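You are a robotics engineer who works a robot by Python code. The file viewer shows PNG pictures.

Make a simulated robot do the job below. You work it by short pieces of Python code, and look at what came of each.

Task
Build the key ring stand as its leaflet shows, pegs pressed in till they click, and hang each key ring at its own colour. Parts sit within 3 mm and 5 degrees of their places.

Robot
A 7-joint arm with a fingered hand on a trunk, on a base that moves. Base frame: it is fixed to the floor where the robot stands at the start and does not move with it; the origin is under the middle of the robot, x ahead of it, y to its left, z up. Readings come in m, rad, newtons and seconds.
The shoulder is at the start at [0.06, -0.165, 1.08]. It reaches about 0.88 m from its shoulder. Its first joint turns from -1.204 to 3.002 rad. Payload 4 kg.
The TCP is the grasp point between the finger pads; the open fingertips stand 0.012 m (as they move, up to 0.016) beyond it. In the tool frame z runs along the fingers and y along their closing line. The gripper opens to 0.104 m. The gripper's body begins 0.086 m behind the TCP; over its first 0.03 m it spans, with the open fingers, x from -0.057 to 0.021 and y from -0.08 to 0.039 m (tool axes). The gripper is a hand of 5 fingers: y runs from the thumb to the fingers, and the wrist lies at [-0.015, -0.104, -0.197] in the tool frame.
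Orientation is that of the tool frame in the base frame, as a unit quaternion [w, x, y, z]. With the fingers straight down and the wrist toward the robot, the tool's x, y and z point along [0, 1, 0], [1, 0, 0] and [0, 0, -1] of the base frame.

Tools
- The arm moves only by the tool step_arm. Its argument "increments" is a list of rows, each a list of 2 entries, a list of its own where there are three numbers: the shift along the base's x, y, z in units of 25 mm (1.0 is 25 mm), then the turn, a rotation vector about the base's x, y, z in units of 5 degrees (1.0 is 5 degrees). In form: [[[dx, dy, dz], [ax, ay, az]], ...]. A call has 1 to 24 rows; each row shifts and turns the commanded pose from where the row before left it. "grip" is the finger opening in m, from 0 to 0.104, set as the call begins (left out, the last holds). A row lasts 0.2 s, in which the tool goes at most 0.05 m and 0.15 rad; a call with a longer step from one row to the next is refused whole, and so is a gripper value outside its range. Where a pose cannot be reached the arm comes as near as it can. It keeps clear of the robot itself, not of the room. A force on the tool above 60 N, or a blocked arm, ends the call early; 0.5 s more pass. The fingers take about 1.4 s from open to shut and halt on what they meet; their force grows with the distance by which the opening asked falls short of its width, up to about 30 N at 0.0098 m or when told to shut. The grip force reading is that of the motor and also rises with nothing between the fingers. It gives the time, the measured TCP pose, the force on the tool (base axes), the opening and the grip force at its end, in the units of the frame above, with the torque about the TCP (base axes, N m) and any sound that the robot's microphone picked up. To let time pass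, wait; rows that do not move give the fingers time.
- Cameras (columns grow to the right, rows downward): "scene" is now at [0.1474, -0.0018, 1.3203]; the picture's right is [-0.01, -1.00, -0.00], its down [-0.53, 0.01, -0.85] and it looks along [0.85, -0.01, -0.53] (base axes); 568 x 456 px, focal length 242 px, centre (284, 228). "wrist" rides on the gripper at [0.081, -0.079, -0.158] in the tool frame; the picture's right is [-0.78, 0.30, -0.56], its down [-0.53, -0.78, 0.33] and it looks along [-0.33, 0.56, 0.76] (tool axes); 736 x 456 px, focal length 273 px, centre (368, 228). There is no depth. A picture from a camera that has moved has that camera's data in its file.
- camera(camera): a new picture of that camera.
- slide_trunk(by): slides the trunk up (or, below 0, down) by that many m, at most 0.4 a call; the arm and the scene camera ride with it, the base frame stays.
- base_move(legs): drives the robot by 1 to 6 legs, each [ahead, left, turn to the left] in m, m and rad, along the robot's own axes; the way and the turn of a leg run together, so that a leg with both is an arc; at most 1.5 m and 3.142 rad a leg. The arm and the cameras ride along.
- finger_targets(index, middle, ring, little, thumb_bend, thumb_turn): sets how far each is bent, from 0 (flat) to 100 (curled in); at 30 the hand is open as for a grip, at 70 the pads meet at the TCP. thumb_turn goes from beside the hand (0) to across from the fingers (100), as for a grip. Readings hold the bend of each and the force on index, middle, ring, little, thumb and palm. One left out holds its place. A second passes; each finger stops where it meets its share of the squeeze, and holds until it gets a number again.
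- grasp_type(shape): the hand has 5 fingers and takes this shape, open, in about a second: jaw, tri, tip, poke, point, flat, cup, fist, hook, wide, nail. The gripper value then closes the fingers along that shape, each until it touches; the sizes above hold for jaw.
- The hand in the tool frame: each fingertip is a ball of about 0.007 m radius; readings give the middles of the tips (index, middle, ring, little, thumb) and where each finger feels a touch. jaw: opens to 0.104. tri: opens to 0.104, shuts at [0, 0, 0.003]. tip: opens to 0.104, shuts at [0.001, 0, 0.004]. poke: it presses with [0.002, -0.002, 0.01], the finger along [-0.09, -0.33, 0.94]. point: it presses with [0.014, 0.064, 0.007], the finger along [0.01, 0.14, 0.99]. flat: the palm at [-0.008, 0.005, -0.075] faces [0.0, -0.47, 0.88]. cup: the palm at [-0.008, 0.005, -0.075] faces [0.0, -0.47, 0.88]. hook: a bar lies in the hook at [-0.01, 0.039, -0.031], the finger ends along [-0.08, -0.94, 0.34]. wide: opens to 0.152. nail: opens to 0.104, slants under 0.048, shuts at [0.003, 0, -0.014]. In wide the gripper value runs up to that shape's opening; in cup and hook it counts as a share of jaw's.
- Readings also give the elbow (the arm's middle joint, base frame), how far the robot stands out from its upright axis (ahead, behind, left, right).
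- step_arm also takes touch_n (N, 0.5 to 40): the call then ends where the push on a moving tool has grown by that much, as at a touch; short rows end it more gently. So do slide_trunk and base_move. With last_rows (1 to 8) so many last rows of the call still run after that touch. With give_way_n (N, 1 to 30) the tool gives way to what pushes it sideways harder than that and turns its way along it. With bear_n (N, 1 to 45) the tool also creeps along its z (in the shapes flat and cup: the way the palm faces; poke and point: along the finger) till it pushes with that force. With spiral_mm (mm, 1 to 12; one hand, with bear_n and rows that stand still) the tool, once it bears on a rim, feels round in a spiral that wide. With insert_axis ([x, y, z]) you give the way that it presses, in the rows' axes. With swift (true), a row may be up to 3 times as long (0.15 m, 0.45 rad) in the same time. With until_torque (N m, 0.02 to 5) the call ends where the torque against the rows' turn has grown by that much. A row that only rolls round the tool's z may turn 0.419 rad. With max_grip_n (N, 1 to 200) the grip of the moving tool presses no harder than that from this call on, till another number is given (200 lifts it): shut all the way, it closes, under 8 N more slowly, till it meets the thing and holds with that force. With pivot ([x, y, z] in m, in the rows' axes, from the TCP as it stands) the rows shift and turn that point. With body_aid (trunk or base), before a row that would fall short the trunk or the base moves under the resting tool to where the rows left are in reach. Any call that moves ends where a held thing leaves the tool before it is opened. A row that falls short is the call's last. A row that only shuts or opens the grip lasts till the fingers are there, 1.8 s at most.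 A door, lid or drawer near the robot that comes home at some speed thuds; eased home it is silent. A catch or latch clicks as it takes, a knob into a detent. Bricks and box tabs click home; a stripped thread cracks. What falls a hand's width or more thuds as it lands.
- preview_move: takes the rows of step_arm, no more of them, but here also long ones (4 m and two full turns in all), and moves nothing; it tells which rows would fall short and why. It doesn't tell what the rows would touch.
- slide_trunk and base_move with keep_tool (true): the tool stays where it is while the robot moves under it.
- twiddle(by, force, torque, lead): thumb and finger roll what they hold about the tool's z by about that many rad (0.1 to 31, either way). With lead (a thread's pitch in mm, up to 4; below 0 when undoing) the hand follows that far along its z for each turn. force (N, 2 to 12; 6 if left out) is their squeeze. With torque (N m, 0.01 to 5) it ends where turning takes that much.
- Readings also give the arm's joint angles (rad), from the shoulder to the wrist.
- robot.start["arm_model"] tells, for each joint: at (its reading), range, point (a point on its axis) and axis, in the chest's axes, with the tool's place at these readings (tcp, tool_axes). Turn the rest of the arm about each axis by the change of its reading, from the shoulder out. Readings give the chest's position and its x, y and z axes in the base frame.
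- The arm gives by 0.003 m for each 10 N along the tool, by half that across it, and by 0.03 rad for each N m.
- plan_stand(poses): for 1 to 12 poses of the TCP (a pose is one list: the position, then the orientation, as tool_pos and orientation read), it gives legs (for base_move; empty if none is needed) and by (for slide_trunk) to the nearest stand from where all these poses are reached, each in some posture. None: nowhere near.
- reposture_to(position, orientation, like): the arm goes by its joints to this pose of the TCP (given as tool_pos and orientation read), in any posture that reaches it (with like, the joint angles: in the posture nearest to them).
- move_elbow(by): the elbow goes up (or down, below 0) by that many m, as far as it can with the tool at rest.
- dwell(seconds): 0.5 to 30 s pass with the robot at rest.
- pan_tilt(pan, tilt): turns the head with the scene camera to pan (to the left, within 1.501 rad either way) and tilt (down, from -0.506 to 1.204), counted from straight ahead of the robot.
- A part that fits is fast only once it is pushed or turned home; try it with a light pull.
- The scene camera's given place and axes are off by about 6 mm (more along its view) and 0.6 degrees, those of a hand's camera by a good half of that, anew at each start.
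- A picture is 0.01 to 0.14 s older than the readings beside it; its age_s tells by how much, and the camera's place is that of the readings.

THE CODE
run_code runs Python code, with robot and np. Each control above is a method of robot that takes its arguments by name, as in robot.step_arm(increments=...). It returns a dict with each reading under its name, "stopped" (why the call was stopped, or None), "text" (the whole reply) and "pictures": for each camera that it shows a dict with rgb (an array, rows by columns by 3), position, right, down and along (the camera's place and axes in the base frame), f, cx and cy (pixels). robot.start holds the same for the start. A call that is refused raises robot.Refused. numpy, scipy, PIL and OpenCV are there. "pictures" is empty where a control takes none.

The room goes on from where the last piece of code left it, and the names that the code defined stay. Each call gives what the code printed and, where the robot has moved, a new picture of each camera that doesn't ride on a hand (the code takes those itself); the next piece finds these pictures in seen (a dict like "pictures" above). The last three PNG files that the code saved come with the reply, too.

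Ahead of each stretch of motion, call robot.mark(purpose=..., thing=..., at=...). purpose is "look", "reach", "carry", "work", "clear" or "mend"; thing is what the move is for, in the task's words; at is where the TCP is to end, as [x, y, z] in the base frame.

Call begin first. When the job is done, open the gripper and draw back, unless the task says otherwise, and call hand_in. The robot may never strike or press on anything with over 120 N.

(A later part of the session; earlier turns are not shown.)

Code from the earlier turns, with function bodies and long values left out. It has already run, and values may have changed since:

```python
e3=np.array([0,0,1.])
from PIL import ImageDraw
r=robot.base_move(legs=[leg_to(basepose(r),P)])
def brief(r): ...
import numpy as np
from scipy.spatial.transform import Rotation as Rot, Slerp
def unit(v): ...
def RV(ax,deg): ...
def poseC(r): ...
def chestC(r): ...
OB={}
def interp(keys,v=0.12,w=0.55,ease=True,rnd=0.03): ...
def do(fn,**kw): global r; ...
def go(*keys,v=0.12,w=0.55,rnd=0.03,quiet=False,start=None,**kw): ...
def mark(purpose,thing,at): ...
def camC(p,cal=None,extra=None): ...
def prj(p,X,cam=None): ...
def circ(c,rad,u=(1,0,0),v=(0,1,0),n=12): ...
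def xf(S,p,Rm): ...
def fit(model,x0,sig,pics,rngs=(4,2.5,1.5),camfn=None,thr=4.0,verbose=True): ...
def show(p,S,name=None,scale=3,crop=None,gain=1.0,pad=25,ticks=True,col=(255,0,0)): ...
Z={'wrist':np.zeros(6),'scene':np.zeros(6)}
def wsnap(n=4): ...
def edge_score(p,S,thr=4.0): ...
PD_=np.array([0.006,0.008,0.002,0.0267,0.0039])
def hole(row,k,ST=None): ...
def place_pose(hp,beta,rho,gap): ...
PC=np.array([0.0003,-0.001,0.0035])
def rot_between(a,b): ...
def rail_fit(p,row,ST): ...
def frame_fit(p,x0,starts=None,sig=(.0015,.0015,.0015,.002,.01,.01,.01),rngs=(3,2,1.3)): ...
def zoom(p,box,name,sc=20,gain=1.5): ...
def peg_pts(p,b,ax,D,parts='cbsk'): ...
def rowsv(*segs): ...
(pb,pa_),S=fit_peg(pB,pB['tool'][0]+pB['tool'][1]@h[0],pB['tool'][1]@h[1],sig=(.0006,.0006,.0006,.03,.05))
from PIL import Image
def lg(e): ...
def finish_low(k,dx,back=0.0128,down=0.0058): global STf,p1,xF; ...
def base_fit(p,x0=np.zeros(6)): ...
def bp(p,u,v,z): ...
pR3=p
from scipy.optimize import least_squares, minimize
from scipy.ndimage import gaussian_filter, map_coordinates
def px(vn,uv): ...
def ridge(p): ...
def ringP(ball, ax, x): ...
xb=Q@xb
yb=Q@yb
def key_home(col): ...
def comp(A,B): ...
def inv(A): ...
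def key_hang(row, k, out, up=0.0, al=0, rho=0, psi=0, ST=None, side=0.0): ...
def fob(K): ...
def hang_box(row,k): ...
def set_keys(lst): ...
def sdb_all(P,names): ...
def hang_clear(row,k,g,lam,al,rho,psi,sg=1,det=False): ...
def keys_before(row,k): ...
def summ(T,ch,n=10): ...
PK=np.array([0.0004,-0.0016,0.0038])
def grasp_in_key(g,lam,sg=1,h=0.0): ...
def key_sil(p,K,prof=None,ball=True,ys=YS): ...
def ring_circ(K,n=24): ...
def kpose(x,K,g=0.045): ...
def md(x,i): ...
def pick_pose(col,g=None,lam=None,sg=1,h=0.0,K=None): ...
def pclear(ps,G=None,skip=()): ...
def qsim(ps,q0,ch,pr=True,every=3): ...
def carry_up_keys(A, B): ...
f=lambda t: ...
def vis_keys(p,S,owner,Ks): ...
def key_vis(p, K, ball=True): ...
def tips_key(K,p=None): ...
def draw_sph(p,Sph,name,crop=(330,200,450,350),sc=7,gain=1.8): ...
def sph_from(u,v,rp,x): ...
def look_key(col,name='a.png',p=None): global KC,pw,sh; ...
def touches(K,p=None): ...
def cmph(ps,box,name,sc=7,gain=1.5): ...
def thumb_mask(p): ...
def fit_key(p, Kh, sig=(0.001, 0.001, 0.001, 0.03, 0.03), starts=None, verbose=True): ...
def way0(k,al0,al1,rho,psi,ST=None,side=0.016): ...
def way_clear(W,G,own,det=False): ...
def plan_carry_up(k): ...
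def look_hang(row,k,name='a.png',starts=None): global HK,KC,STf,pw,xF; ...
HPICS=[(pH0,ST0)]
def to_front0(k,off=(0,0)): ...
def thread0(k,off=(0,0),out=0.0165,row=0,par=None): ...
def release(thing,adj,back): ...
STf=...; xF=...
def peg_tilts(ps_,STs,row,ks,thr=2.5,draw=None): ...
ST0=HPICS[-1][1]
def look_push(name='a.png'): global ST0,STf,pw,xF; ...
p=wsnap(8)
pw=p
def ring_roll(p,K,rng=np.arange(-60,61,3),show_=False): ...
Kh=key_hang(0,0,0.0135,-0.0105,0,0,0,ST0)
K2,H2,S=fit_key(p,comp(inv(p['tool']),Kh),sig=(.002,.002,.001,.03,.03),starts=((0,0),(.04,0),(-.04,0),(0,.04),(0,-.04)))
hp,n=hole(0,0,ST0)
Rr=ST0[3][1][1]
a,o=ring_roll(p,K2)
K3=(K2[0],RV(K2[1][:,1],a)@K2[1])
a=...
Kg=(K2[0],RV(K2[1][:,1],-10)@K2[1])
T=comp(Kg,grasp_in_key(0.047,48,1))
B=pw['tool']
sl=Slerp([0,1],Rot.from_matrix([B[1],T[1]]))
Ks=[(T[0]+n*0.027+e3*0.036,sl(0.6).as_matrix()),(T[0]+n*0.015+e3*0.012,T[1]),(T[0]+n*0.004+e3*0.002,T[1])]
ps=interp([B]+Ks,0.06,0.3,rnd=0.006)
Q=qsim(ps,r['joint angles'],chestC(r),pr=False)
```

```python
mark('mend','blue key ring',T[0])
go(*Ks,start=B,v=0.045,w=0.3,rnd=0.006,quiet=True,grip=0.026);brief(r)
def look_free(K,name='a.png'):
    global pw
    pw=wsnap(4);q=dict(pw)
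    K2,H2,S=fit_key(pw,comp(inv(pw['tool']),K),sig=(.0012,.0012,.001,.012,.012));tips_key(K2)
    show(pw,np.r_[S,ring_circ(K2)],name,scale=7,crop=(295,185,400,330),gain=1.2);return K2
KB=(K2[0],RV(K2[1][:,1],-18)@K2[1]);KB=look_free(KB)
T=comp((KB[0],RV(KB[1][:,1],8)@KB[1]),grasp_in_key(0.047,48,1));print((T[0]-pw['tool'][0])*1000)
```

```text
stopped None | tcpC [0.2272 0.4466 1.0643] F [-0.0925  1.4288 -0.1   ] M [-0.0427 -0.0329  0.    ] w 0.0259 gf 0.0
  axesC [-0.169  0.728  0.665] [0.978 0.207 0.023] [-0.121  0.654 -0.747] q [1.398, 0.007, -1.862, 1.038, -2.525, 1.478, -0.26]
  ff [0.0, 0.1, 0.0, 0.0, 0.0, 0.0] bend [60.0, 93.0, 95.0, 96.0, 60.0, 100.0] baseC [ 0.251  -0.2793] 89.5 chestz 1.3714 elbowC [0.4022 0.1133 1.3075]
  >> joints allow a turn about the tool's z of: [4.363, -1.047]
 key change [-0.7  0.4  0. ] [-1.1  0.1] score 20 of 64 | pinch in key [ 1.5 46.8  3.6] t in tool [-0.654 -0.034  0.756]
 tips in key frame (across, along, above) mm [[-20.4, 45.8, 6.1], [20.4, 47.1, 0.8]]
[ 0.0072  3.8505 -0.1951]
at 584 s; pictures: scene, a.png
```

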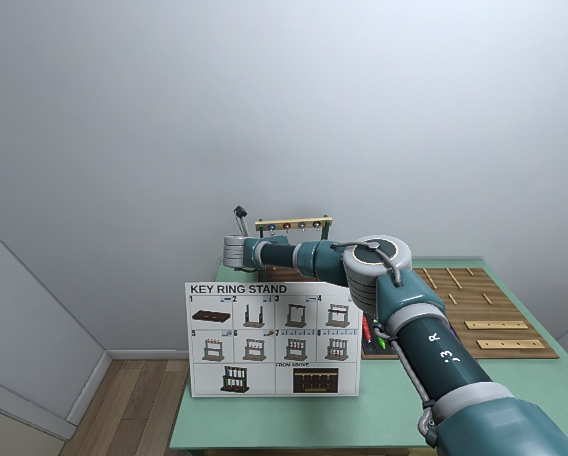

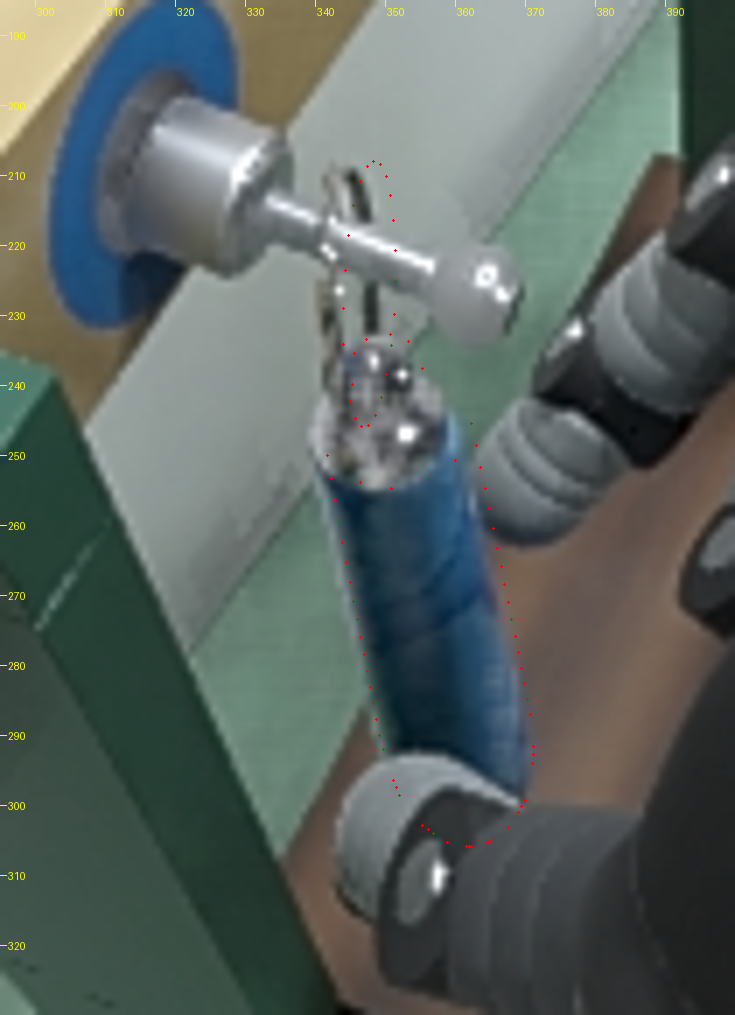

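```python
def fit_key(p,Kh,sig=(.001,.001,.001,.03,.03),starts=None,verbose=True,mask=None):
    q=dict(p);q['mask']=thumb_mask(p) if mask is None else mask;K=comp(p['tool'],Kh);ok=key_vis(p,K);g=float((p['tool'][0]+p['tool'][1]@PK-K[0])@K[1][:,1]);g=np.clip(g,0,0.07)
    md=lambda x,i:key_sil(p,kpose(x,K,g))[ok];best=None;M=camC(p,Z)[1]
    st=[np.r_[0,0,0,a,b_] for a,b_ in starts or ((0,0),(.03,0),(-.03,0),(0,.03),(0,-.03))]+[np.r_[M[:,:2]@o*0.0013,0,0] for o in ((1,0),(-1,0),(0,1),(0,-1))]
    for x0 in st:
        x,sd=fit(md,x0,sig,[q],(3,2,1.3),thr=2.5,verbose=False);s_=edge_score(q,md(x,0),2.5)
        if best is None or s_>best[0]: best=(s_,x,sd)
    s_,x,sd=best;K2=kpose(x,K,g);H=comp(inv(p['tool']),K2)
    if verbose: print(' key change',(K[1].T@x[:3]*1000).round(1),np.degrees(x[3:]).round(1),'score',round(s_),'of',ok.sum(),'| pinch in key',((p['tool'][0]+p['tool'][1]@PK-K2[0])@K2[1]*1000).round(1),'t in tool',H[1][:,1].round(3))
    return K2,H,md(x,0)
KB=look_free(KB,'b.png')
T=comp((KB[0],RV(KB[1][:,1],8)@KB[1]),grasp_in_key(0.047,48,1));d_=T[0]-pw['tool'][0];print(d_*1000)
d_=np.array([np.clip(d_[0],-0.001,0.001),np.clip(d_[1],0.004,0.0055),0])
do('step_arm',increments=rowsv((d_,2),(np.zeros(3),3)),grip=0,max_grip_n=4);brief(r)
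HK=comp(inv(poseC(r)),KB);look_hang(0,0)
```

```text
key change [-1.  -0.1 -0.1] [0.2 1.6] score 22 of 64 | pinch in key [ 2.5 46.9  3.7] t in tool [-0.653 -0.007  0.758]
 tips in key frame (across, along, above) mm [[-19.4, 46.5, 6.3], [21.4, 46.7, 0.9]]
[ 0.84    4.3535 -0.0201]
stopped None | tcpC [0.2298 0.4506 1.0642] F [ 0.7444  1.0421 -0.6   ] M [0.0084 0.0439 0.01  ] w 0.0108 gf 4.0
  axesC [-0.169  0.728  0.665] [0.978 0.207 0.023] [-0.121  0.654 -0.747] q [1.398, 0.003, -1.861, 1.019, -2.524, 1.464, -0.271]
  ff [4.1, 0.1, 0.0, 0.0, 3.9, 0.0] bend [66.0, 96.0, 98.0, 99.0, 65.0, 100.0] baseC [ 0.251  -0.2793] 89.5 chestz 1.3714 elbowC [0.4004 0.1139 1.3059]
  >> mean force: [-0.17, -0.07, 0.16] | touch: [[0.0017, 0.0055, 0.0041], -, -, -, [0.0016, -0.0097, 0.0037]] | joints allow a turn about the tool's z of: [4.363, -1.047]
 key change [-0.3  0.5  0.4] [-1.8  0.1] score 20 of 64 | pinch in key [-1.6 46.1 -0.1] t in tool [-0.627 -0.011  0.779]
 base shift [-1.2 -2.7  0.9] yaw -0.47 sway 0.26 rock L,R [0.1  0.41] score 177
 ring centre vs hole (right,up,out) mm [ -0.7 -11.6  18. ] fob dir [ 0.006 -0.998 -0.058] normal [ 0.3  -0.05  0.95]
at 585 s; pictures: scene, b.png, a.png
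```

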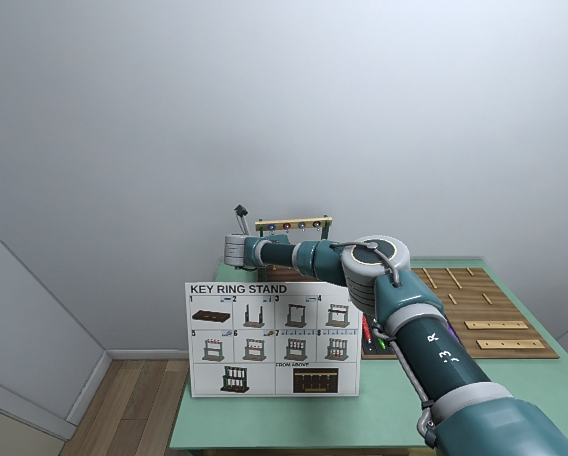

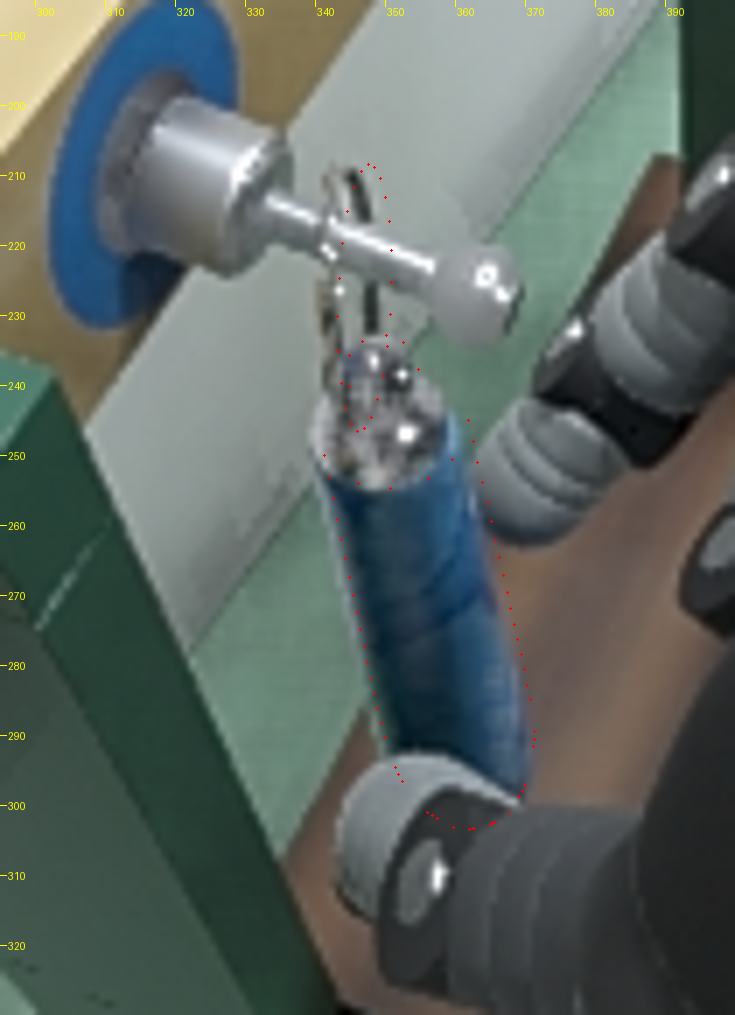

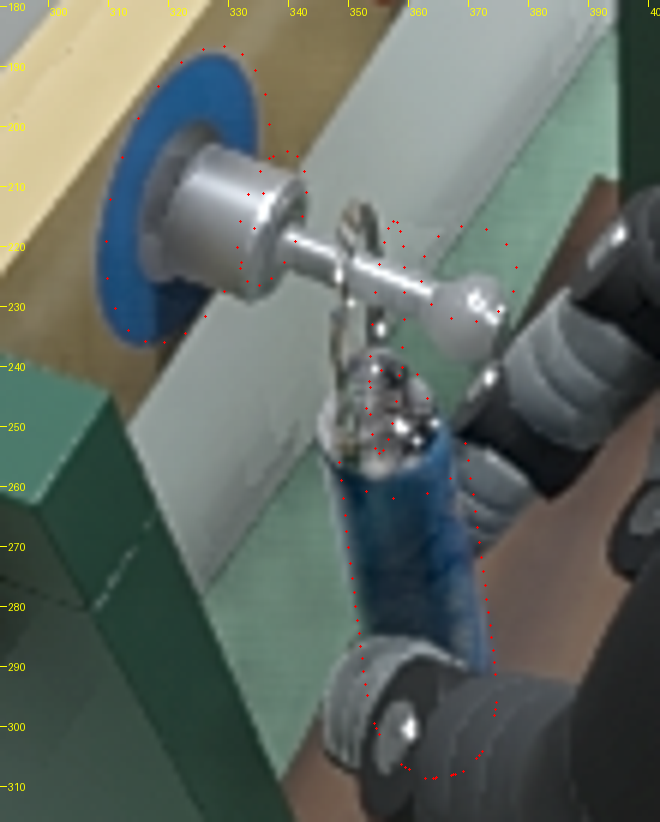

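```python
def fit_key_pts(p,K,ring,ball=None,sil=(),pin=(0,None,1.5),name='a.png',crop=(295,185,400,330)):
    pc=p['tool'][0]+p['tool'][1]@PK;g=float((pc-K[0])@K[1][:,1])
    def KK(x):
        K2=kpose(x[:5],K,g);return K2[0],RV(K2[1][:,1],np.degrees(x[5]))@K2[1]
    def dist(U,P,closed=True):
        A=U;B=np.roll(U,-1,0)
        if not closed: A,B=A[:-1],B[:-1]
        d=B-A;t=np.clip(((P[:,None]-A)*d).sum(2)/(d*d).sum(1),0,1);return np.linalg.norm(P[:,None]-A-t[...,None]*d,axis=2).min(1)
    def f(x):
        K2=KK(x);res=[dist(prj(p,ring_circ(K2,72)[:,:3]),np.array(ring,float))/0.6]
        if ball is not None: res.append((prj(p,K2[0])[0]-ball)/0.8)
        if len(sil):
            S=prj(p,key_sil(p,K2,ball=False,ys=np.arange(0.008,0.07,0.003))[:,:3]);m=len(S)//2;P=np.array(sil,float);res.append(np.minimum(dist(S[:m],P,False),dist(S[m:],P,False))/0.7)
        e=(pc-K2[0])@K2[1]*1000
        if pin is not None: res.append([(e[0]-pin[0])/0.8,(e[2]-pin[2])/1.2])
        res.append(x/np.array([.003,.003,.003,.06,.06,.5]));return np.concatenate(res)
    s=min((least_squares(f,np.r_[0,0,0,0,0,a],x_scale=[.001,.001,.001,.02,.02,.1]) for a in (0,-.2,.2)),key=lambda s:s.cost);K2=KK(s.x);H=comp(inv(p['tool']),K2)
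    print(' cost',round(s.cost,1),'pinch in key',((pc-K2[0])@K2[1]*1000).round(1),'t,b in tool',H[1][:,1].round(3),H[1][:,0].round(2))
    show(p,np.r_[key_sil(p,K2)[key_vis(p,K2)],ring_circ(K2)],name,scale=7,crop=crop,gain=1.2);return K2,H
def ring_rel(row,k,K,ST):
    hp,n=hole(row,k,ST);Rr=ST[3+row][1][1];c=K[0]-K[1][:,1]*0.010
    print(' ring centre vs hole (right,up,out) mm',(Rr.T@(c-hp)*1000).round(1),'fob dir',(Rr.T@K[1][:,1]).round(3),'normal',(Rr.T@K[1][:,2]).round(2))
q=dict(pw);q.pop('_f',None);ST0=rail_fit(q,0,STf)
KC,HK=fit_key_pts(pw,KC,[(351.2,212.6),(347.8,223.5),(348.2,241.8),(354.5,221.8),(355,233.2),(349.5,255.3)],(354.8,240.5),[(344.8,251),(364.8,249.3),(350.8,283),(372.5,288)])
ring_rel(0,0,KC,ST0);TL=peg_tilts([pw],[ST0],0,[0])
```

```text
fit med|res| px [(0.36, 142)]
 change [-0.8  0.3 -0.2] mm [ 0.81 -0.12 -0.22] deg  sd [0.1 0.1 0.2] [0.27 0.11 0.08]
 cost 24.5 pinch in key [-0.3 50.7  1.4] t,b in tool [-0.628  0.044  0.777] [-0.18 -0.98 -0.09]
 ring centre vs hole (right,up,out) mm [-2.5 -6.3 17.4] fob dir [ 0.057 -0.997 -0.048] normal [ 0.31 -0.03  0.95]
0 0 tilt right,up deg [  1.6 -10.2] sd [1.9 2.8] base [-0.  -0.   0.2] score 28 of 53
at 585 s; pictures: a.png
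```

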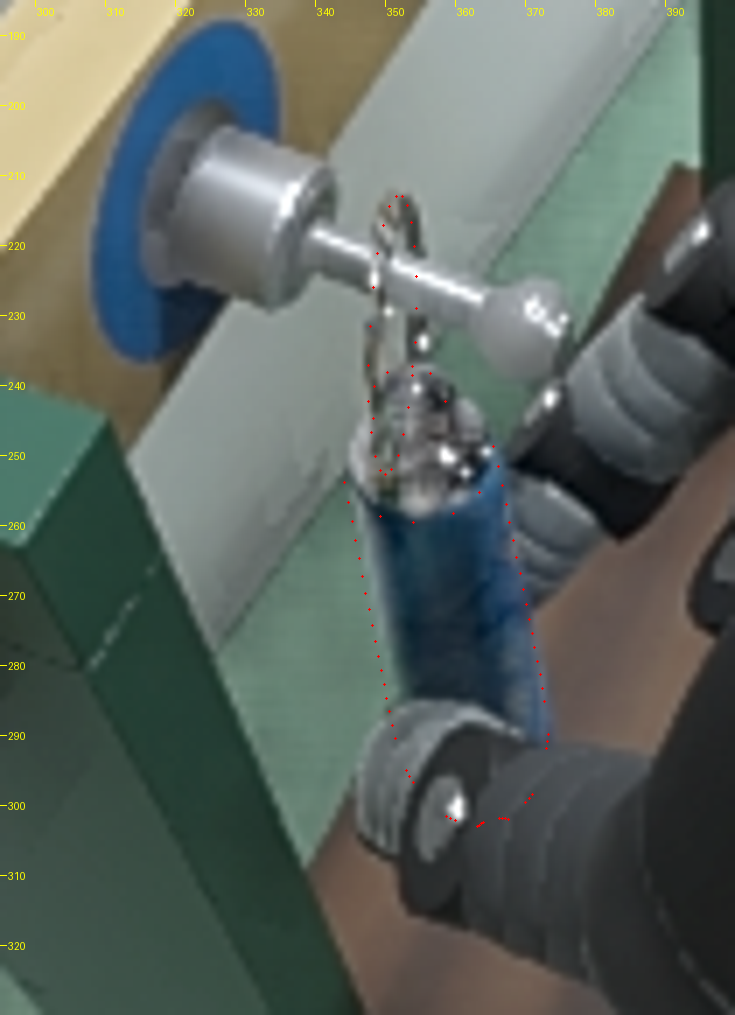

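```python
hp,n=hole(0,0,ST0);Rr=ST0[3][1][1];oc=camC(pw,Z)[0];c=KC[0]-KC[1][:,1]*0.01;v=unit(c-oc);lam_=(-0.0105-(Rr.T@(c-hp))[1])/(Rr.T@v)[1]
KC=(KC[0]+v*lam_,KC[1]);ring_rel(0,0,KC,ST0);HK=comp(inv(pw['tool']),KC);G=inv(HK)
K1=(KC[0]+e3*0.005+n*0.002,KC[1])
K2_=key_hang(0,0,0.029,-0.0058,-2.5,-2,-12,ST0,0.0003);K3_=key_hang(0,0,0.0375,-0.0055,-3,-1,-6,ST0,0.0003);K4_=key_hang(0,1,0.037,-0.0012,-3,-1,-6,ST0)
print(KC[1].round(2),K2_[1].round(2))
Ts=[comp(K_,G) for K_ in (K1,K2_,K3_,K4_)];ps=interp([pw['tool']]+Ts,0.035,0.25,rnd=0.003);print(len(ps),sorted(pclear(ps,G,skip=('sp0',)))[:5]);Q=qsim(ps,r['joint angles'],chestC(r),pr=False);print(Q[-1].round(3),Q[:,5].max())
```

```text
ring centre vs hole (right,up,out) mm [  0.1 -10.5  15.4] fob dir [ 0.057 -0.997 -0.048] normal [ 0.31 -0.03  0.95]
[[-0.92  0.06  0.39]
 [-0.39  0.06 -0.92]
 [-0.08 -1.   -0.04]] [[-0.96  0.02  0.29]
 [-0.29  0.06 -0.95]
 [-0.04 -1.   -0.05]]
13 [(0.006, 'PL1', 34, 0), (0.006, 'fob-lowrail', -1, 5), (0.006, 'fob-lowrail', -1, 6), (0.006, 'fob-lowrail', -1, 7), (0.006, 'fob-lowrail', -1, 8)]
[ 1.401  0.081 -1.808  1.107 -2.476  1.612 -0.13   0.     0.427  0.117  1.309  0.037] 1.622708294811782
at 585 s; pictures: none, as the robot has not moved
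```

```python
mark('mend','blue key ring',comp(key_hang(0,1,0.017,-0.007,0,0,-6,ST0),G)[0])
go(*Ts[:3],start=pw['tool'],v=0.025,w=0.2,rnd=0.002,quiet=True,touch_n=2.0);brief(r)
def look_held(row,k,name='a.png'):
    # stand fitted, key taken as it sits in the hand
    global pw,xF,STf,KC,ST0
    pw=wsnap(4);KC=comp(pw['tool'],HK)
    q=dict(pw);m=Image.fromarray(pw['mask']);d=ImageDraw.Draw(m);uv=prj(pw,np.array([KC[0],KC[0]+KC[1][:,1]*0.093]));d.line([tuple(uv[0]),tuple(uv[1])],fill=255,width=30);q['mask']=np.array(m);q.pop('_f',None)
    xF,STf=frame_fit(q,xF,[np.r_[dx,dy,dz,0,0,0,0] for dx,dy,dz in ((0,0,0),(0.002,0,0),(-.002,0,0),(0,.002,0),(0,-.002,0),(0,0,.002),(0,0,-.002))]);ST0=rail_fit(q,row,STf)
    ring_rel(row,k,KC,ST0);hp,n=hole(row,k,ST0);Rr=ST0[3+row][1][1];c=KC[0]-KC[1][:,1]*0.010;kn=hp+n*0.0267
    S2=np.r_[key_sil(pw,KC)[key_vis(pw,KC)],ring_circ(KC),peg_pts(pw,hp,n,PD_),xf(circ([0,0,0],0.0135,n=24),hp,Rr)]
    u=prj(pw,np.array([c,hp,kn,KC[0]+KC[1][:,1]*0.05]));lo=u.min(0)-32;hi=u.max(0)+32
    show(pw,S2,name,scale=6,crop=(int(lo[0]),int(lo[1]),int(hi[0]),int(hi[1])),gain=1.2)
look_held(0,0)
```

```text
stopped None | tcpC [0.2259 0.4307 1.0696] F [ 0.1816  1.1946 -0.4   ] M [-0.0165 -0.0151  0.    ] w 0.0107 gf 4.4
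  axesC [0.023 0.732 0.681] [ 0.999  0.004 -0.037] [-0.03   0.681 -0.731] q [1.342, -0.045, -1.735, 0.976, -2.55, 1.641, -0.164]
  ff [4.0, 0.1, 0.0, 0.0, 3.9, 0.0] bend [66.0, 98.0, 100.0, 100.0, 65.0, 100.0] baseC [ 0.251  -0.2793] 89.5 chestz 1.3719 elbowC [0.3855 0.1096 1.2936]
  >> touch: [[0.0013, 0.0062, 0.0049], -, -, -, [0.0004, -0.009, 0.0033]] | joints allow a turn about the tool's z of: [4.014, -1.396]
 base shift [-0.7 -2.1  0.1] yaw -0.41 sway 0.15 rock L,R [0.08 0.46] score 197
fit med|res| px [(0.36, 140)]
 change [-0.7  0.2 -0.1] mm [ 0.72 -0.05 -0.19] deg  sd [0.1 0.1 0.2] [0.28 0.12 0.09]
 ring centre vs hole (right,up,out) mm [-0.6 -4.7 36.2] fob dir [ 0.01  -0.998 -0.058] normal [ 0.11 -0.06  0.99]
at 587 s; pictures: scene, a.png
```

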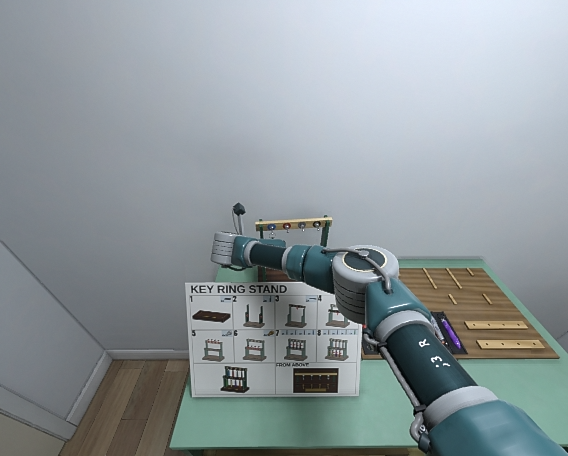

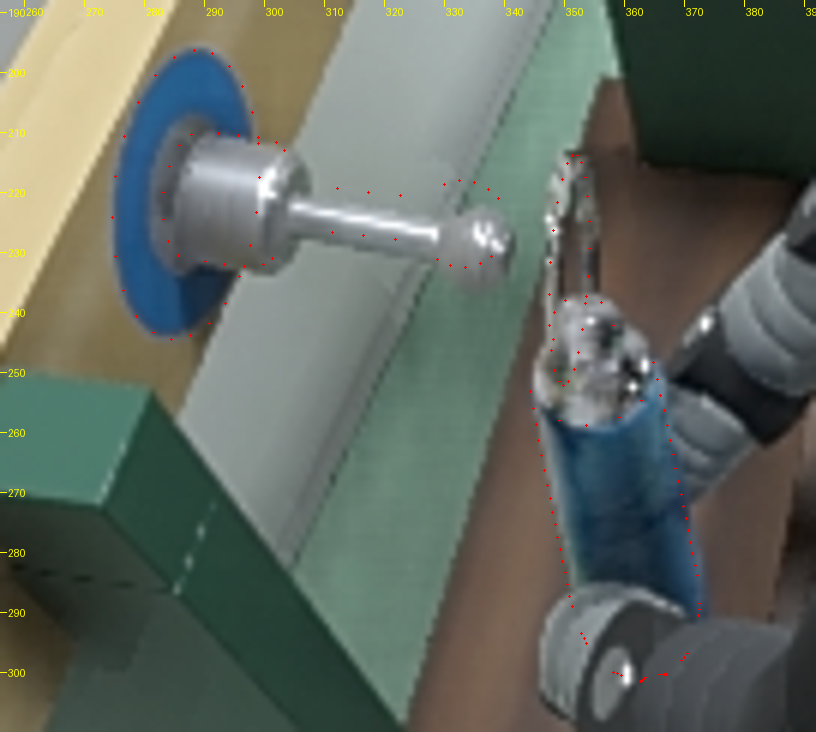

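```python
G=inv(HK)
T=comp(key_hang(0,1,0.037,-0.0015,-3,-1,-6,ST0),G)
go(T,start=pw['tool'],v=0.05,w=0.2,rnd=0.002,quiet=True,touch_n=None) if False else go(T,start=pw['tool'],v=0.05,w=0.2,rnd=0.002,quiet=True);brief(r)
look_held(0,1)
```

```text
stopped None | tcpC [0.2747 0.4322 1.0728] F [1.1147 0.8351 0.4   ] M [ 0.0385  0.0109 -0.01  ] w 0.0107 gf 4.3
  axesC [0.025 0.738 0.674] [ 0.999  0.002 -0.04 ] [-0.03   0.674 -0.738] q [1.389, 0.089, -1.794, 1.112, -2.492, 1.614, -0.14]
  ff [4.0, 0.1, 0.1, 0.0, 3.9, 0.0] bend [66.0, 98.0, 100.0, 100.0, 65.0, 100.0] baseC [ 0.251  -0.2793] 89.5 chestz 1.3718 elbowC [0.4286 0.1149 1.3085]
  >> touch: [[0.0013, 0.0061, 0.0053], -, -, -, [0.0011, -0.0087, 0.0034]] | joints allow a turn about the tool's z of: [4.189, -1.222]
 base shift [-0.3 -0.9  1. ] yaw -0.23 sway 0.06 rock L,R [-0.01  0.23] score 193
fit med|res| px [(0.43, 137)]
 change [-0.9  0.1 -0. ] mm [ 0.56 -0.16 -0.18] deg  sd [0.1 0.1 0.1] [0.27 0.11 0.08]
 ring centre vs hole (right,up,out) mm [ 1.1 -3.  38. ] fob dir [ 0.008 -0.999 -0.052] normal [ 0.11 -0.05  0.99]
at 589 s; pictures: scene, a.png
```

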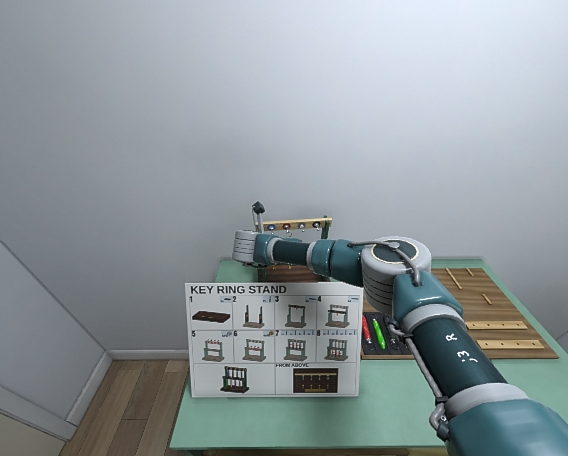

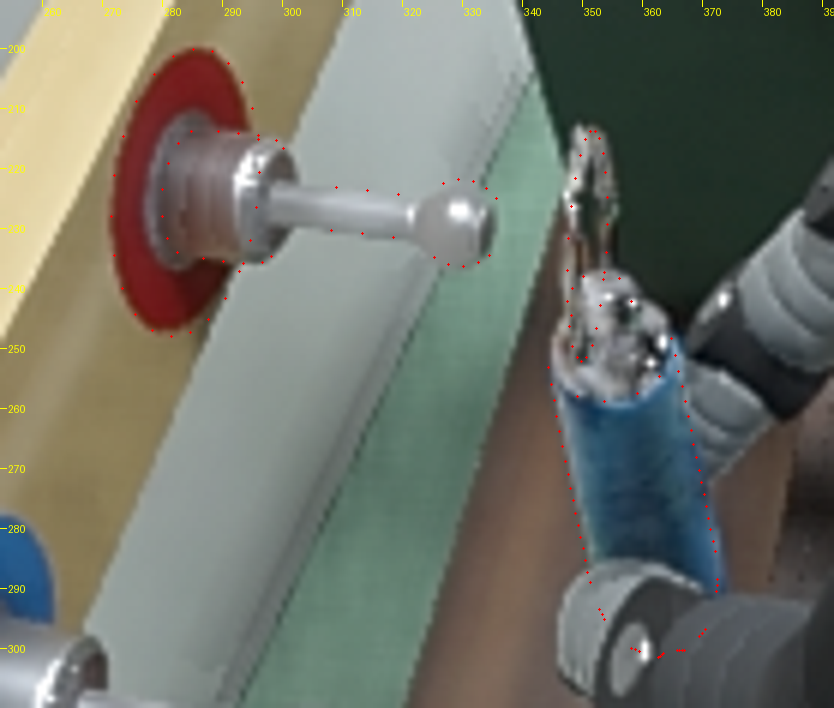

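```python
def thread(row,k,par,out=0.0165,off=(0,0),up0=-0.0012,up1=-0.0072,tn=2.0):
    G=inv(HK);o=xb*off[0]+e3*off[1]
    Ts=[comp((K_[0]+o,K_[1]),G) for K_ in (key_hang(row,k,0.033,up0,par[0],*par[2:],ST0),key_hang(row,k,out+0.002,up0,*par[1:],ST0),key_hang(row,k,out,up1,*par[1:],ST0))]
    go(*Ts,start=pw['tool'],v=0.025,w=0.2,rnd=0.003,quiet=True,touch_n=tn);brief(r)
    look_held(row,k)
thread(0,1,(-3,0,0,-6))
```

```text
stopped None | tcpC [0.2724 0.4506 1.0696] F [ 0.728  -0.0018  0.2   ] M [-0.0412 -0.0013 -0.01  ] w 0.0107 gf 3.9
  axesC [0.035 0.769 0.639] [ 0.999 -0.008 -0.046] [-0.03   0.639 -0.768] q [1.386, 0.026, -1.777, 0.953, -2.452, 1.559, -0.234]
  ff [4.0, 0.0, 0.0, 0.0, 4.0, 0.0] bend [66.0, 98.0, 100.0, 100.0, 65.0, 100.0] baseC [ 0.251  -0.2793] 89.5 chestz 1.3718 elbowC [0.4071 0.1142 1.3041]
  >> touch: [[0.0006, 0.0061, 0.0053], -, -, -, [0.0016, -0.0092, 0.004]] | joints allow a turn about the tool's z of: [4.189, -1.222]
 base shift [ 0.6 -1.6  0.3] yaw -0.29 sway 0.15 rock L,R [0.05 0.11] score 149
fit med|res| px [(0.38, 117)]
 change [-1.   0.1 -0.1] mm [ 0.64 -0.19 -0.1 ] deg  sd [0.1 0.1 0.2] [0.25 0.12 0.07]
 ring centre vs hole (right,up,out) mm [-0.4 -7.  16.3] fob dir [-0.004 -1.    -0.002] normal [ 0.1 -0.   1. ]
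at 591 s; pictures: scene, a.png
```

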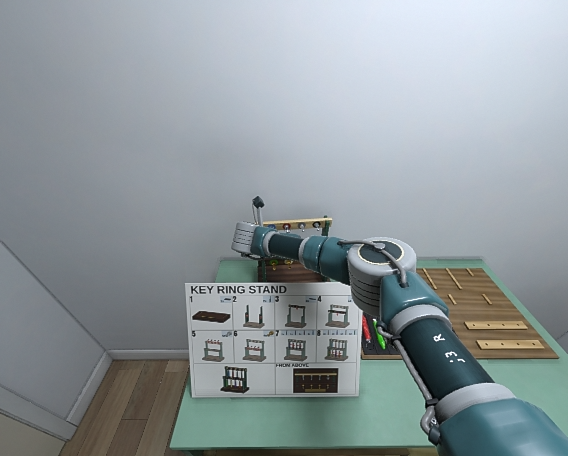

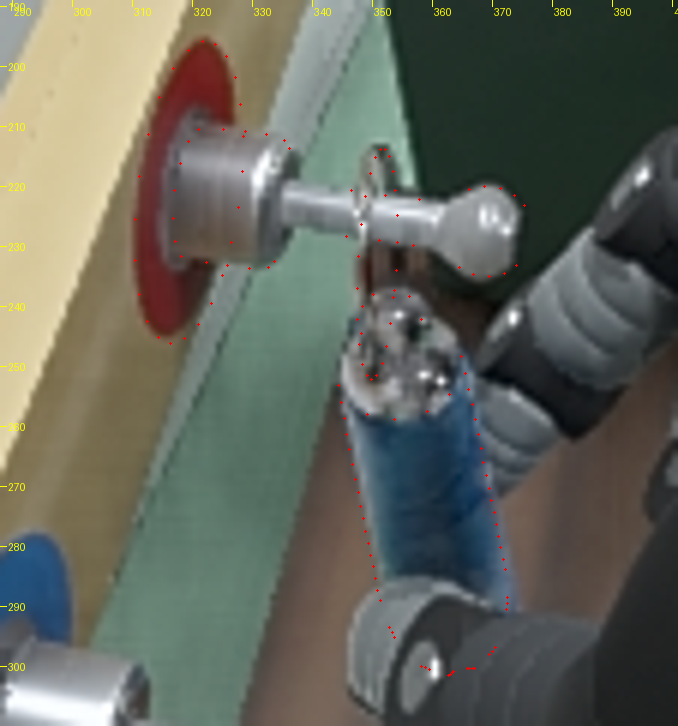

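```python
hang_box(0,1)
hp,n=hole(0,0,ST0);Rp=place_pose(hp,58,40,0.0)[1];print(Rp.T.round(2), Rp.T@n)
near=unit(np.cross(Rp[:,1],n));near*=np.sign(near[2]);print(near)
def stem_pose(b,ax,h=0.0155,bias=0.0):
    Rk=rot_between(n,unit(n+ax))@Rp;return b+ax*h-Rk@PC-near*bias,Rk
ax0=unit(ST0[3][1][1]@np.array([-0.02,-0.08,1]));T=stem_pose(hp+n*0.0005,ax0)
B=poseC(r);sl=Slerp([0,1],Rot.from_matrix([B[1],T[1]]))
Ks=[(B[0]-yb*0.022+e3*0.026,B[1]),(T[0]+n*0.030+near*0.012+xb*0.012-e3*0.012,sl(0.5).as_matrix()),(T[0]+n*0.012+near*0.024,T[1]),(T[0]+n*0.001+near*0.012,T[1])]
ps=interp([B]+Ks,0.07,0.45,rnd=0.01);print(len(ps),sorted(pclear(ps[3:]))[:6],pclear([T]));Q=qsim(ps,r['joint angles'],chestC(r),pr=False);print(Q[-1].round(3))
```

```text
[[ 0.33  0.88  0.34]
 [ 0.67  0.04 -0.74]
 [-0.67  0.47 -0.58]] [-0.8535  0.0264 -0.5205]
[0.7394 0.0576 0.6708]
14 [(-0.01, 'sp1', 27, 10), (-0.007, 'sp1', 27, 9), (-0.003, 'sp1', 25, 8), (0.001, 'sp1', 25, 7), (0.004, 'sp0', 34, 5), (0.005, 'sp1', 25, 6)] [(-0.007, 'sp1', 28, 0)]
[ 1.364  0.347 -1.373  1.215 -2.053  1.219 -0.38   0.     0.516  0.102  1.308  0.112]
at 591 s; pictures: none, as the robot has not moved
```

```python
for be in (30,38,45,52):
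    row=[]
    for rho in (30,45,60,75,90):
        Rk=place_pose(hp,be,rho,0.0)[1];T=(hp+n*0.013-Rk@PC,Rk);c=pclear([T],skip=('sp0','toprail'))[0];row.append(c[:3])
    print(be,row)
```

```text
30 [(0.006, 'key01', 27), (0.004, 'key01', 27), (0.003, 'key01', 26), (0.002, 'PL1', 34), (0.002, 'PL1', 34)]
38 [(0.002, 'key01', 27), (-0.0, 'sp1', 28), (0.0, 'sp1', 28), (0.002, 'PL1', 34), (0.002, 'PL1', 34)]
45 [(-0.001, 'key01', 27), (-0.004, 'sp1', 28), (-0.002, 'sp1', 28), (0.002, 'PL1', 34), (0.001, 'PL1', 35)]
52 [(-0.003, 'key01', 27), (-0.008, 'sp1', 28), (-0.002, 'sp1', 28), (0.002, 'PL1', 35), (0.0, 'PL1', 35)]
at 591 s; pictures: none, as the robot has not moved
```

```python
Rp=place_pose(hp,31,33,0.0)[1];near=unit(np.cross(Rp[:,1],n));near*=np.sign(near[2]);print(Rp.T.round(2),near)
T=stem_pose(hp+n*0.0005,ax0)
B=poseC(r);sl=Slerp([0,1],Rot.from_matrix([B[1],T[1]]))
Ks=[(B[0]-yb*0.024+e3*0.024,B[1]),(T[0]+n*0.040+xb*0.025-e3*0.012,sl(0.45).as_matrix()),(T[0]+n*0.030+near*0.006,T[1]),(T[0]+n*0.008+near*0.002,T[1])]
ps=interp([B,B,B]+Ks,0.06,0.45,rnd=0.008);print(len(ps),sorted(pclear(ps[3:]))[:6],pclear([T]));Q=qsim(ps,r['joint angles'],chestC(r),pr=False);print(Q[-1].round(3),Q[:,11].min())
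```

```text
[[ 0.67  0.58  0.47]
 [ 0.56  0.01 -0.83]
 [-0.48  0.82 -0.32]] [0.8234 0.0658 0.5636]
17 [(0.004, 'sp0', 34, 13), (0.005, 'sp0', 34, 12), (0.009, 'sp0', 34, 11), (0.012, 'sp0', 34, 8), (0.012, 'sp0', 34, 9), (0.012, 'sp0', 34, 10)] [(0.004, 'sp0', 34, 0)]
[ 1.268  0.372 -1.45   1.458 -2.536  1.17   0.372  0.     0.524  0.091  1.277  0.07 ] 0.049
at 591 s; pictures: none, as the robot has not moved
```

```python
mark('mend','silver peg',T[0])
do('step_arm',increments=rowsv((-e3*0.001,1),(np.zeros(3),1)),grip=0.024)
go(*Ks,v=0.06,w=0.45,rnd=0.008,quiet=True);brief(r)
def look_loose(name='a.png'):
    global pw,xF,STf,ST0,TL,pb,pa_
    pw=wsnap(6)
    xF,STf=frame_fit(pw,np.r_[0,-0.0015,0.0005,-0.004,0,0,0],[np.r_[dx,dy,dz,0,0,0,0] for dx,dy,dz in ((0,0,0),(0.002,0,0),(-.002,0,0),(0,.002,0),(0,-.002,0),(0,0,.002),(0,0,-.002))])
    q=dict(pw);q.pop('_f',None);ST0=rail_fit(q,0,STf);hp,n=hole(0,0,ST0);Rr=ST0[3][1][1]
    TL=peg_tilts([pw],[ST0],0,[0]);x=TL[0];pa_=unit(Rr@np.array([x[0],x[1],1.0]));pb=hp+Rr@x[2:5]+camC(pw,Z)[1][:,:2]@x[5:7]
    Tp=pw['tips'][[0,4]]@pw['tool'][1].T+pw['tool'][0];print(' tips vs hole',((Tp-hp)@Rr*1000).round(1).tolist(),'PC',(Rr.T@(pw['tool'][0]+pw['tool'][1]@PC-hp)*1000).round(1))
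    c=prj(pw,hp+n*0.015)[0];show(pw,np.r_[peg_pts(pw,pb,pa_,PD_),xf(circ([0,0,0],0.0135,n=20),hp,Rr)],name,scale=9,crop=(int(c[0]-45),int(c[1]-40),int(c[0]+55),int(c[1]+55)),gain=1.2)
look_loose()
Image.fromarray(pw['rgb']).resize((1472,912),Image.BICUBIC).save('b.png')
```

```text
stopped None | tcpC [0.2284 0.4401 1.1275] F [ 0.2741 -0.2342 -0.3   ] M [-0.0013  0.0412  0.01  ] w 0.0222 gf 0.1
  axesC [0.672 0.555 0.489] [ 0.562  0.048 -0.826] [-0.482  0.83  -0.28 ] q [1.265, 0.37, -1.452, 1.461, -2.545, 1.168, 0.374]
  ff [0.0, 0.0, 0.0, 0.0, 0.0, 0.1] bend [59.0, 93.0, 95.0, 96.0, 61.0, 100.0] baseC [ 0.251  -0.2793] 89.5 chestz 1.3735 elbowC [0.5226 0.0886 1.277 ]
  >> joints allow a turn about the tool's z of: [4.189, -1.047]
 base shift [ 0.3 -0.4 -0.2] yaw -0.17 sway -0.16 rock L,R [-0.    0.14] score 185
fit med|res| px [(0.37, 133)]
 change [-0.6  0.4 -0.2] mm [0.76 0.03 0.11] deg  sd [0.1 0.2 0.2] [0.29 0.14 0.13]
0 0 tilt right,up deg [ -0.2 -10.7] sd [1.4 2.9] base [ 0.1 -0.   0.1] score 35 of 53
 tips vs hole [[10.9, -17.8, 24.3], [-9.9, 15.3, 23.6]] PC [ 0.2 -0.9 24.3]
at 597 s; pictures: scene, a.png, b.png
```

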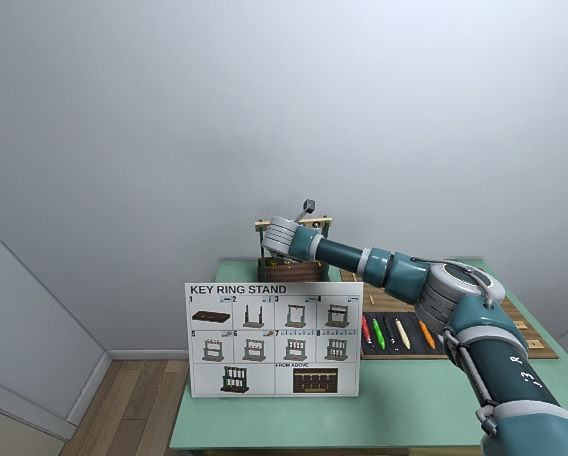

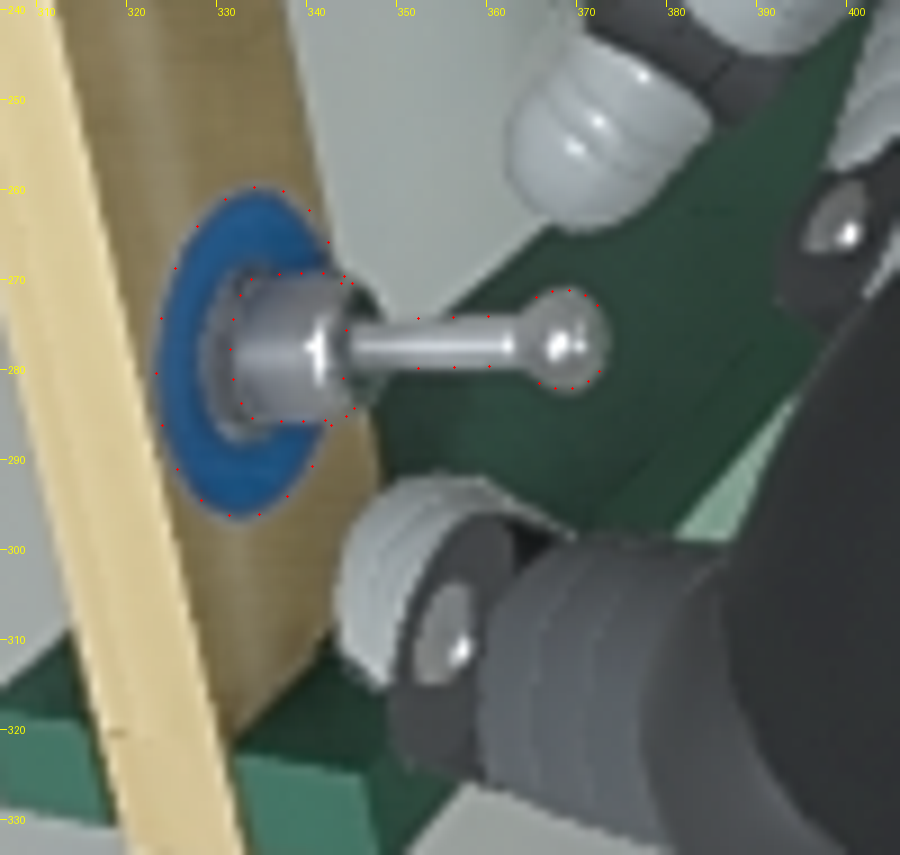

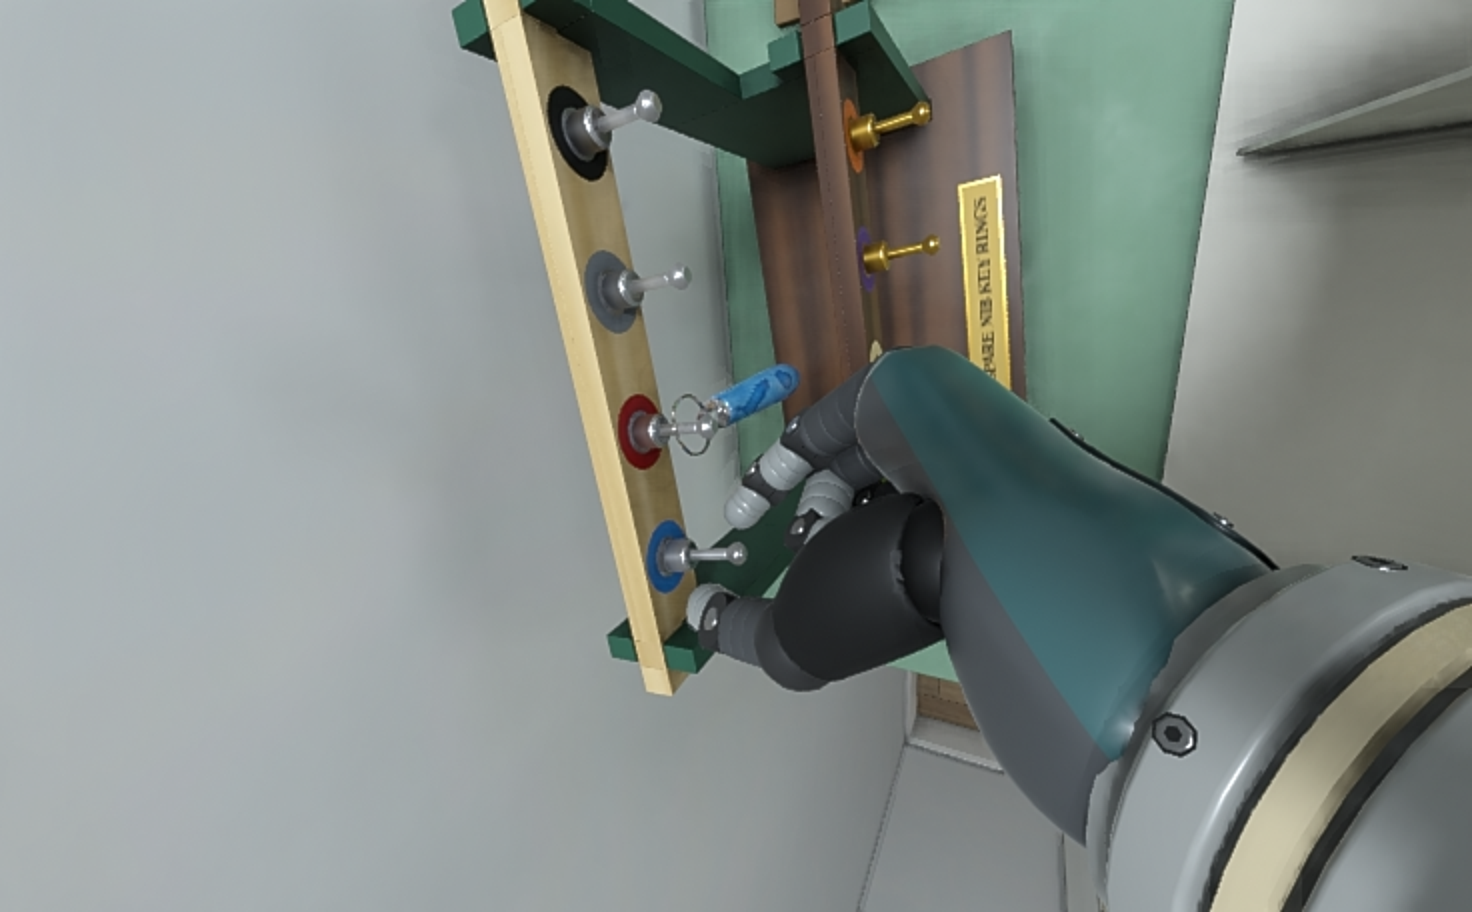

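```python
pL=pw;STL=ST0
PP=[HPICS[0][0],HPICS[1][0],HPICS[3][0],pL];SS=[HPICS[0][1],HPICS[1][1],HPICS[3][1],STL]
TL2=peg_tilts(PP,SS,0,[0,1,2,3],draw=3)
q=dict(pL);q.pop('_f',None);STLb=rail_fit(q,1,STf)
xx,ST_=frame_fit(pR3,np.r_[0,-0.002,0.001,0,0,0,0],[np.zeros(7)]);q=dict(pR3);q.pop('_f',None);ST3b=rail_fit(q,1,ST_)
_=peg_tilts([pL,pR3],[STLb,ST3b],1,[2,3]);_=peg_tilts([pR3],[ST3b],1,[0,1])
```

```text
0 0 tilt right,up deg [ 0.8 -8. ] sd [0.4 0.7] base [0.1 0.  0.2] score 123 of 212
0 1 tilt right,up deg [ 0.4 -1.3] sd [0.5 0.6] base [-0.1  0.1 -0.5] score 112 of 212
0 2 tilt right,up deg [0.3 0.8] sd [0.6 0.6] base [0.  0.  0.2] score 132 of 212
0 3 tilt right,up deg [ 0.5 -1.6] sd [0.6 0.7] base [ 0.   0.2 -1.2] score 115 of 212
fit med|res| px [(0.23, 50)]
 change [ 0.   0.1 -0.6] mm [ 0.2   0.04 -0.01] deg  sd [0.2 0.3 1. ] [0.3  0.31 0.14]
 base shift [-0.6 -2.1  1.4] yaw 0.04 sway 0.09 rock L,R [0.07 0.16] score 170
fit med|res| px [(0.24, 65)]
 change [-0.  -0.1  0.1] mm [-0.05  0.14 -0.04] deg  sd [0.4 0.2 0.8] [0.28 0.27 0.09]
1 2 tilt right,up deg [-2.9 -3. ] sd [0.9 1.3] base [ 0.1 -0.1 -0.1] score 61 of 106
1 3 tilt right,up deg [ 1.6 -1. ] sd [0.9 2.4] base [-0.   0.1 -0.4] score 57 of 106
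1 0 tilt right,up deg [1.7 0.6] sd [3.  2.4] base [-0.1  0.1 -0.2] score 26 of 53
1 1 tilt right,up deg [ 1.1 -0.9] sd [2.8 2.8] base [-0. -0.  0.] score 30 of 53
at 597 s; pictures: a.png
```

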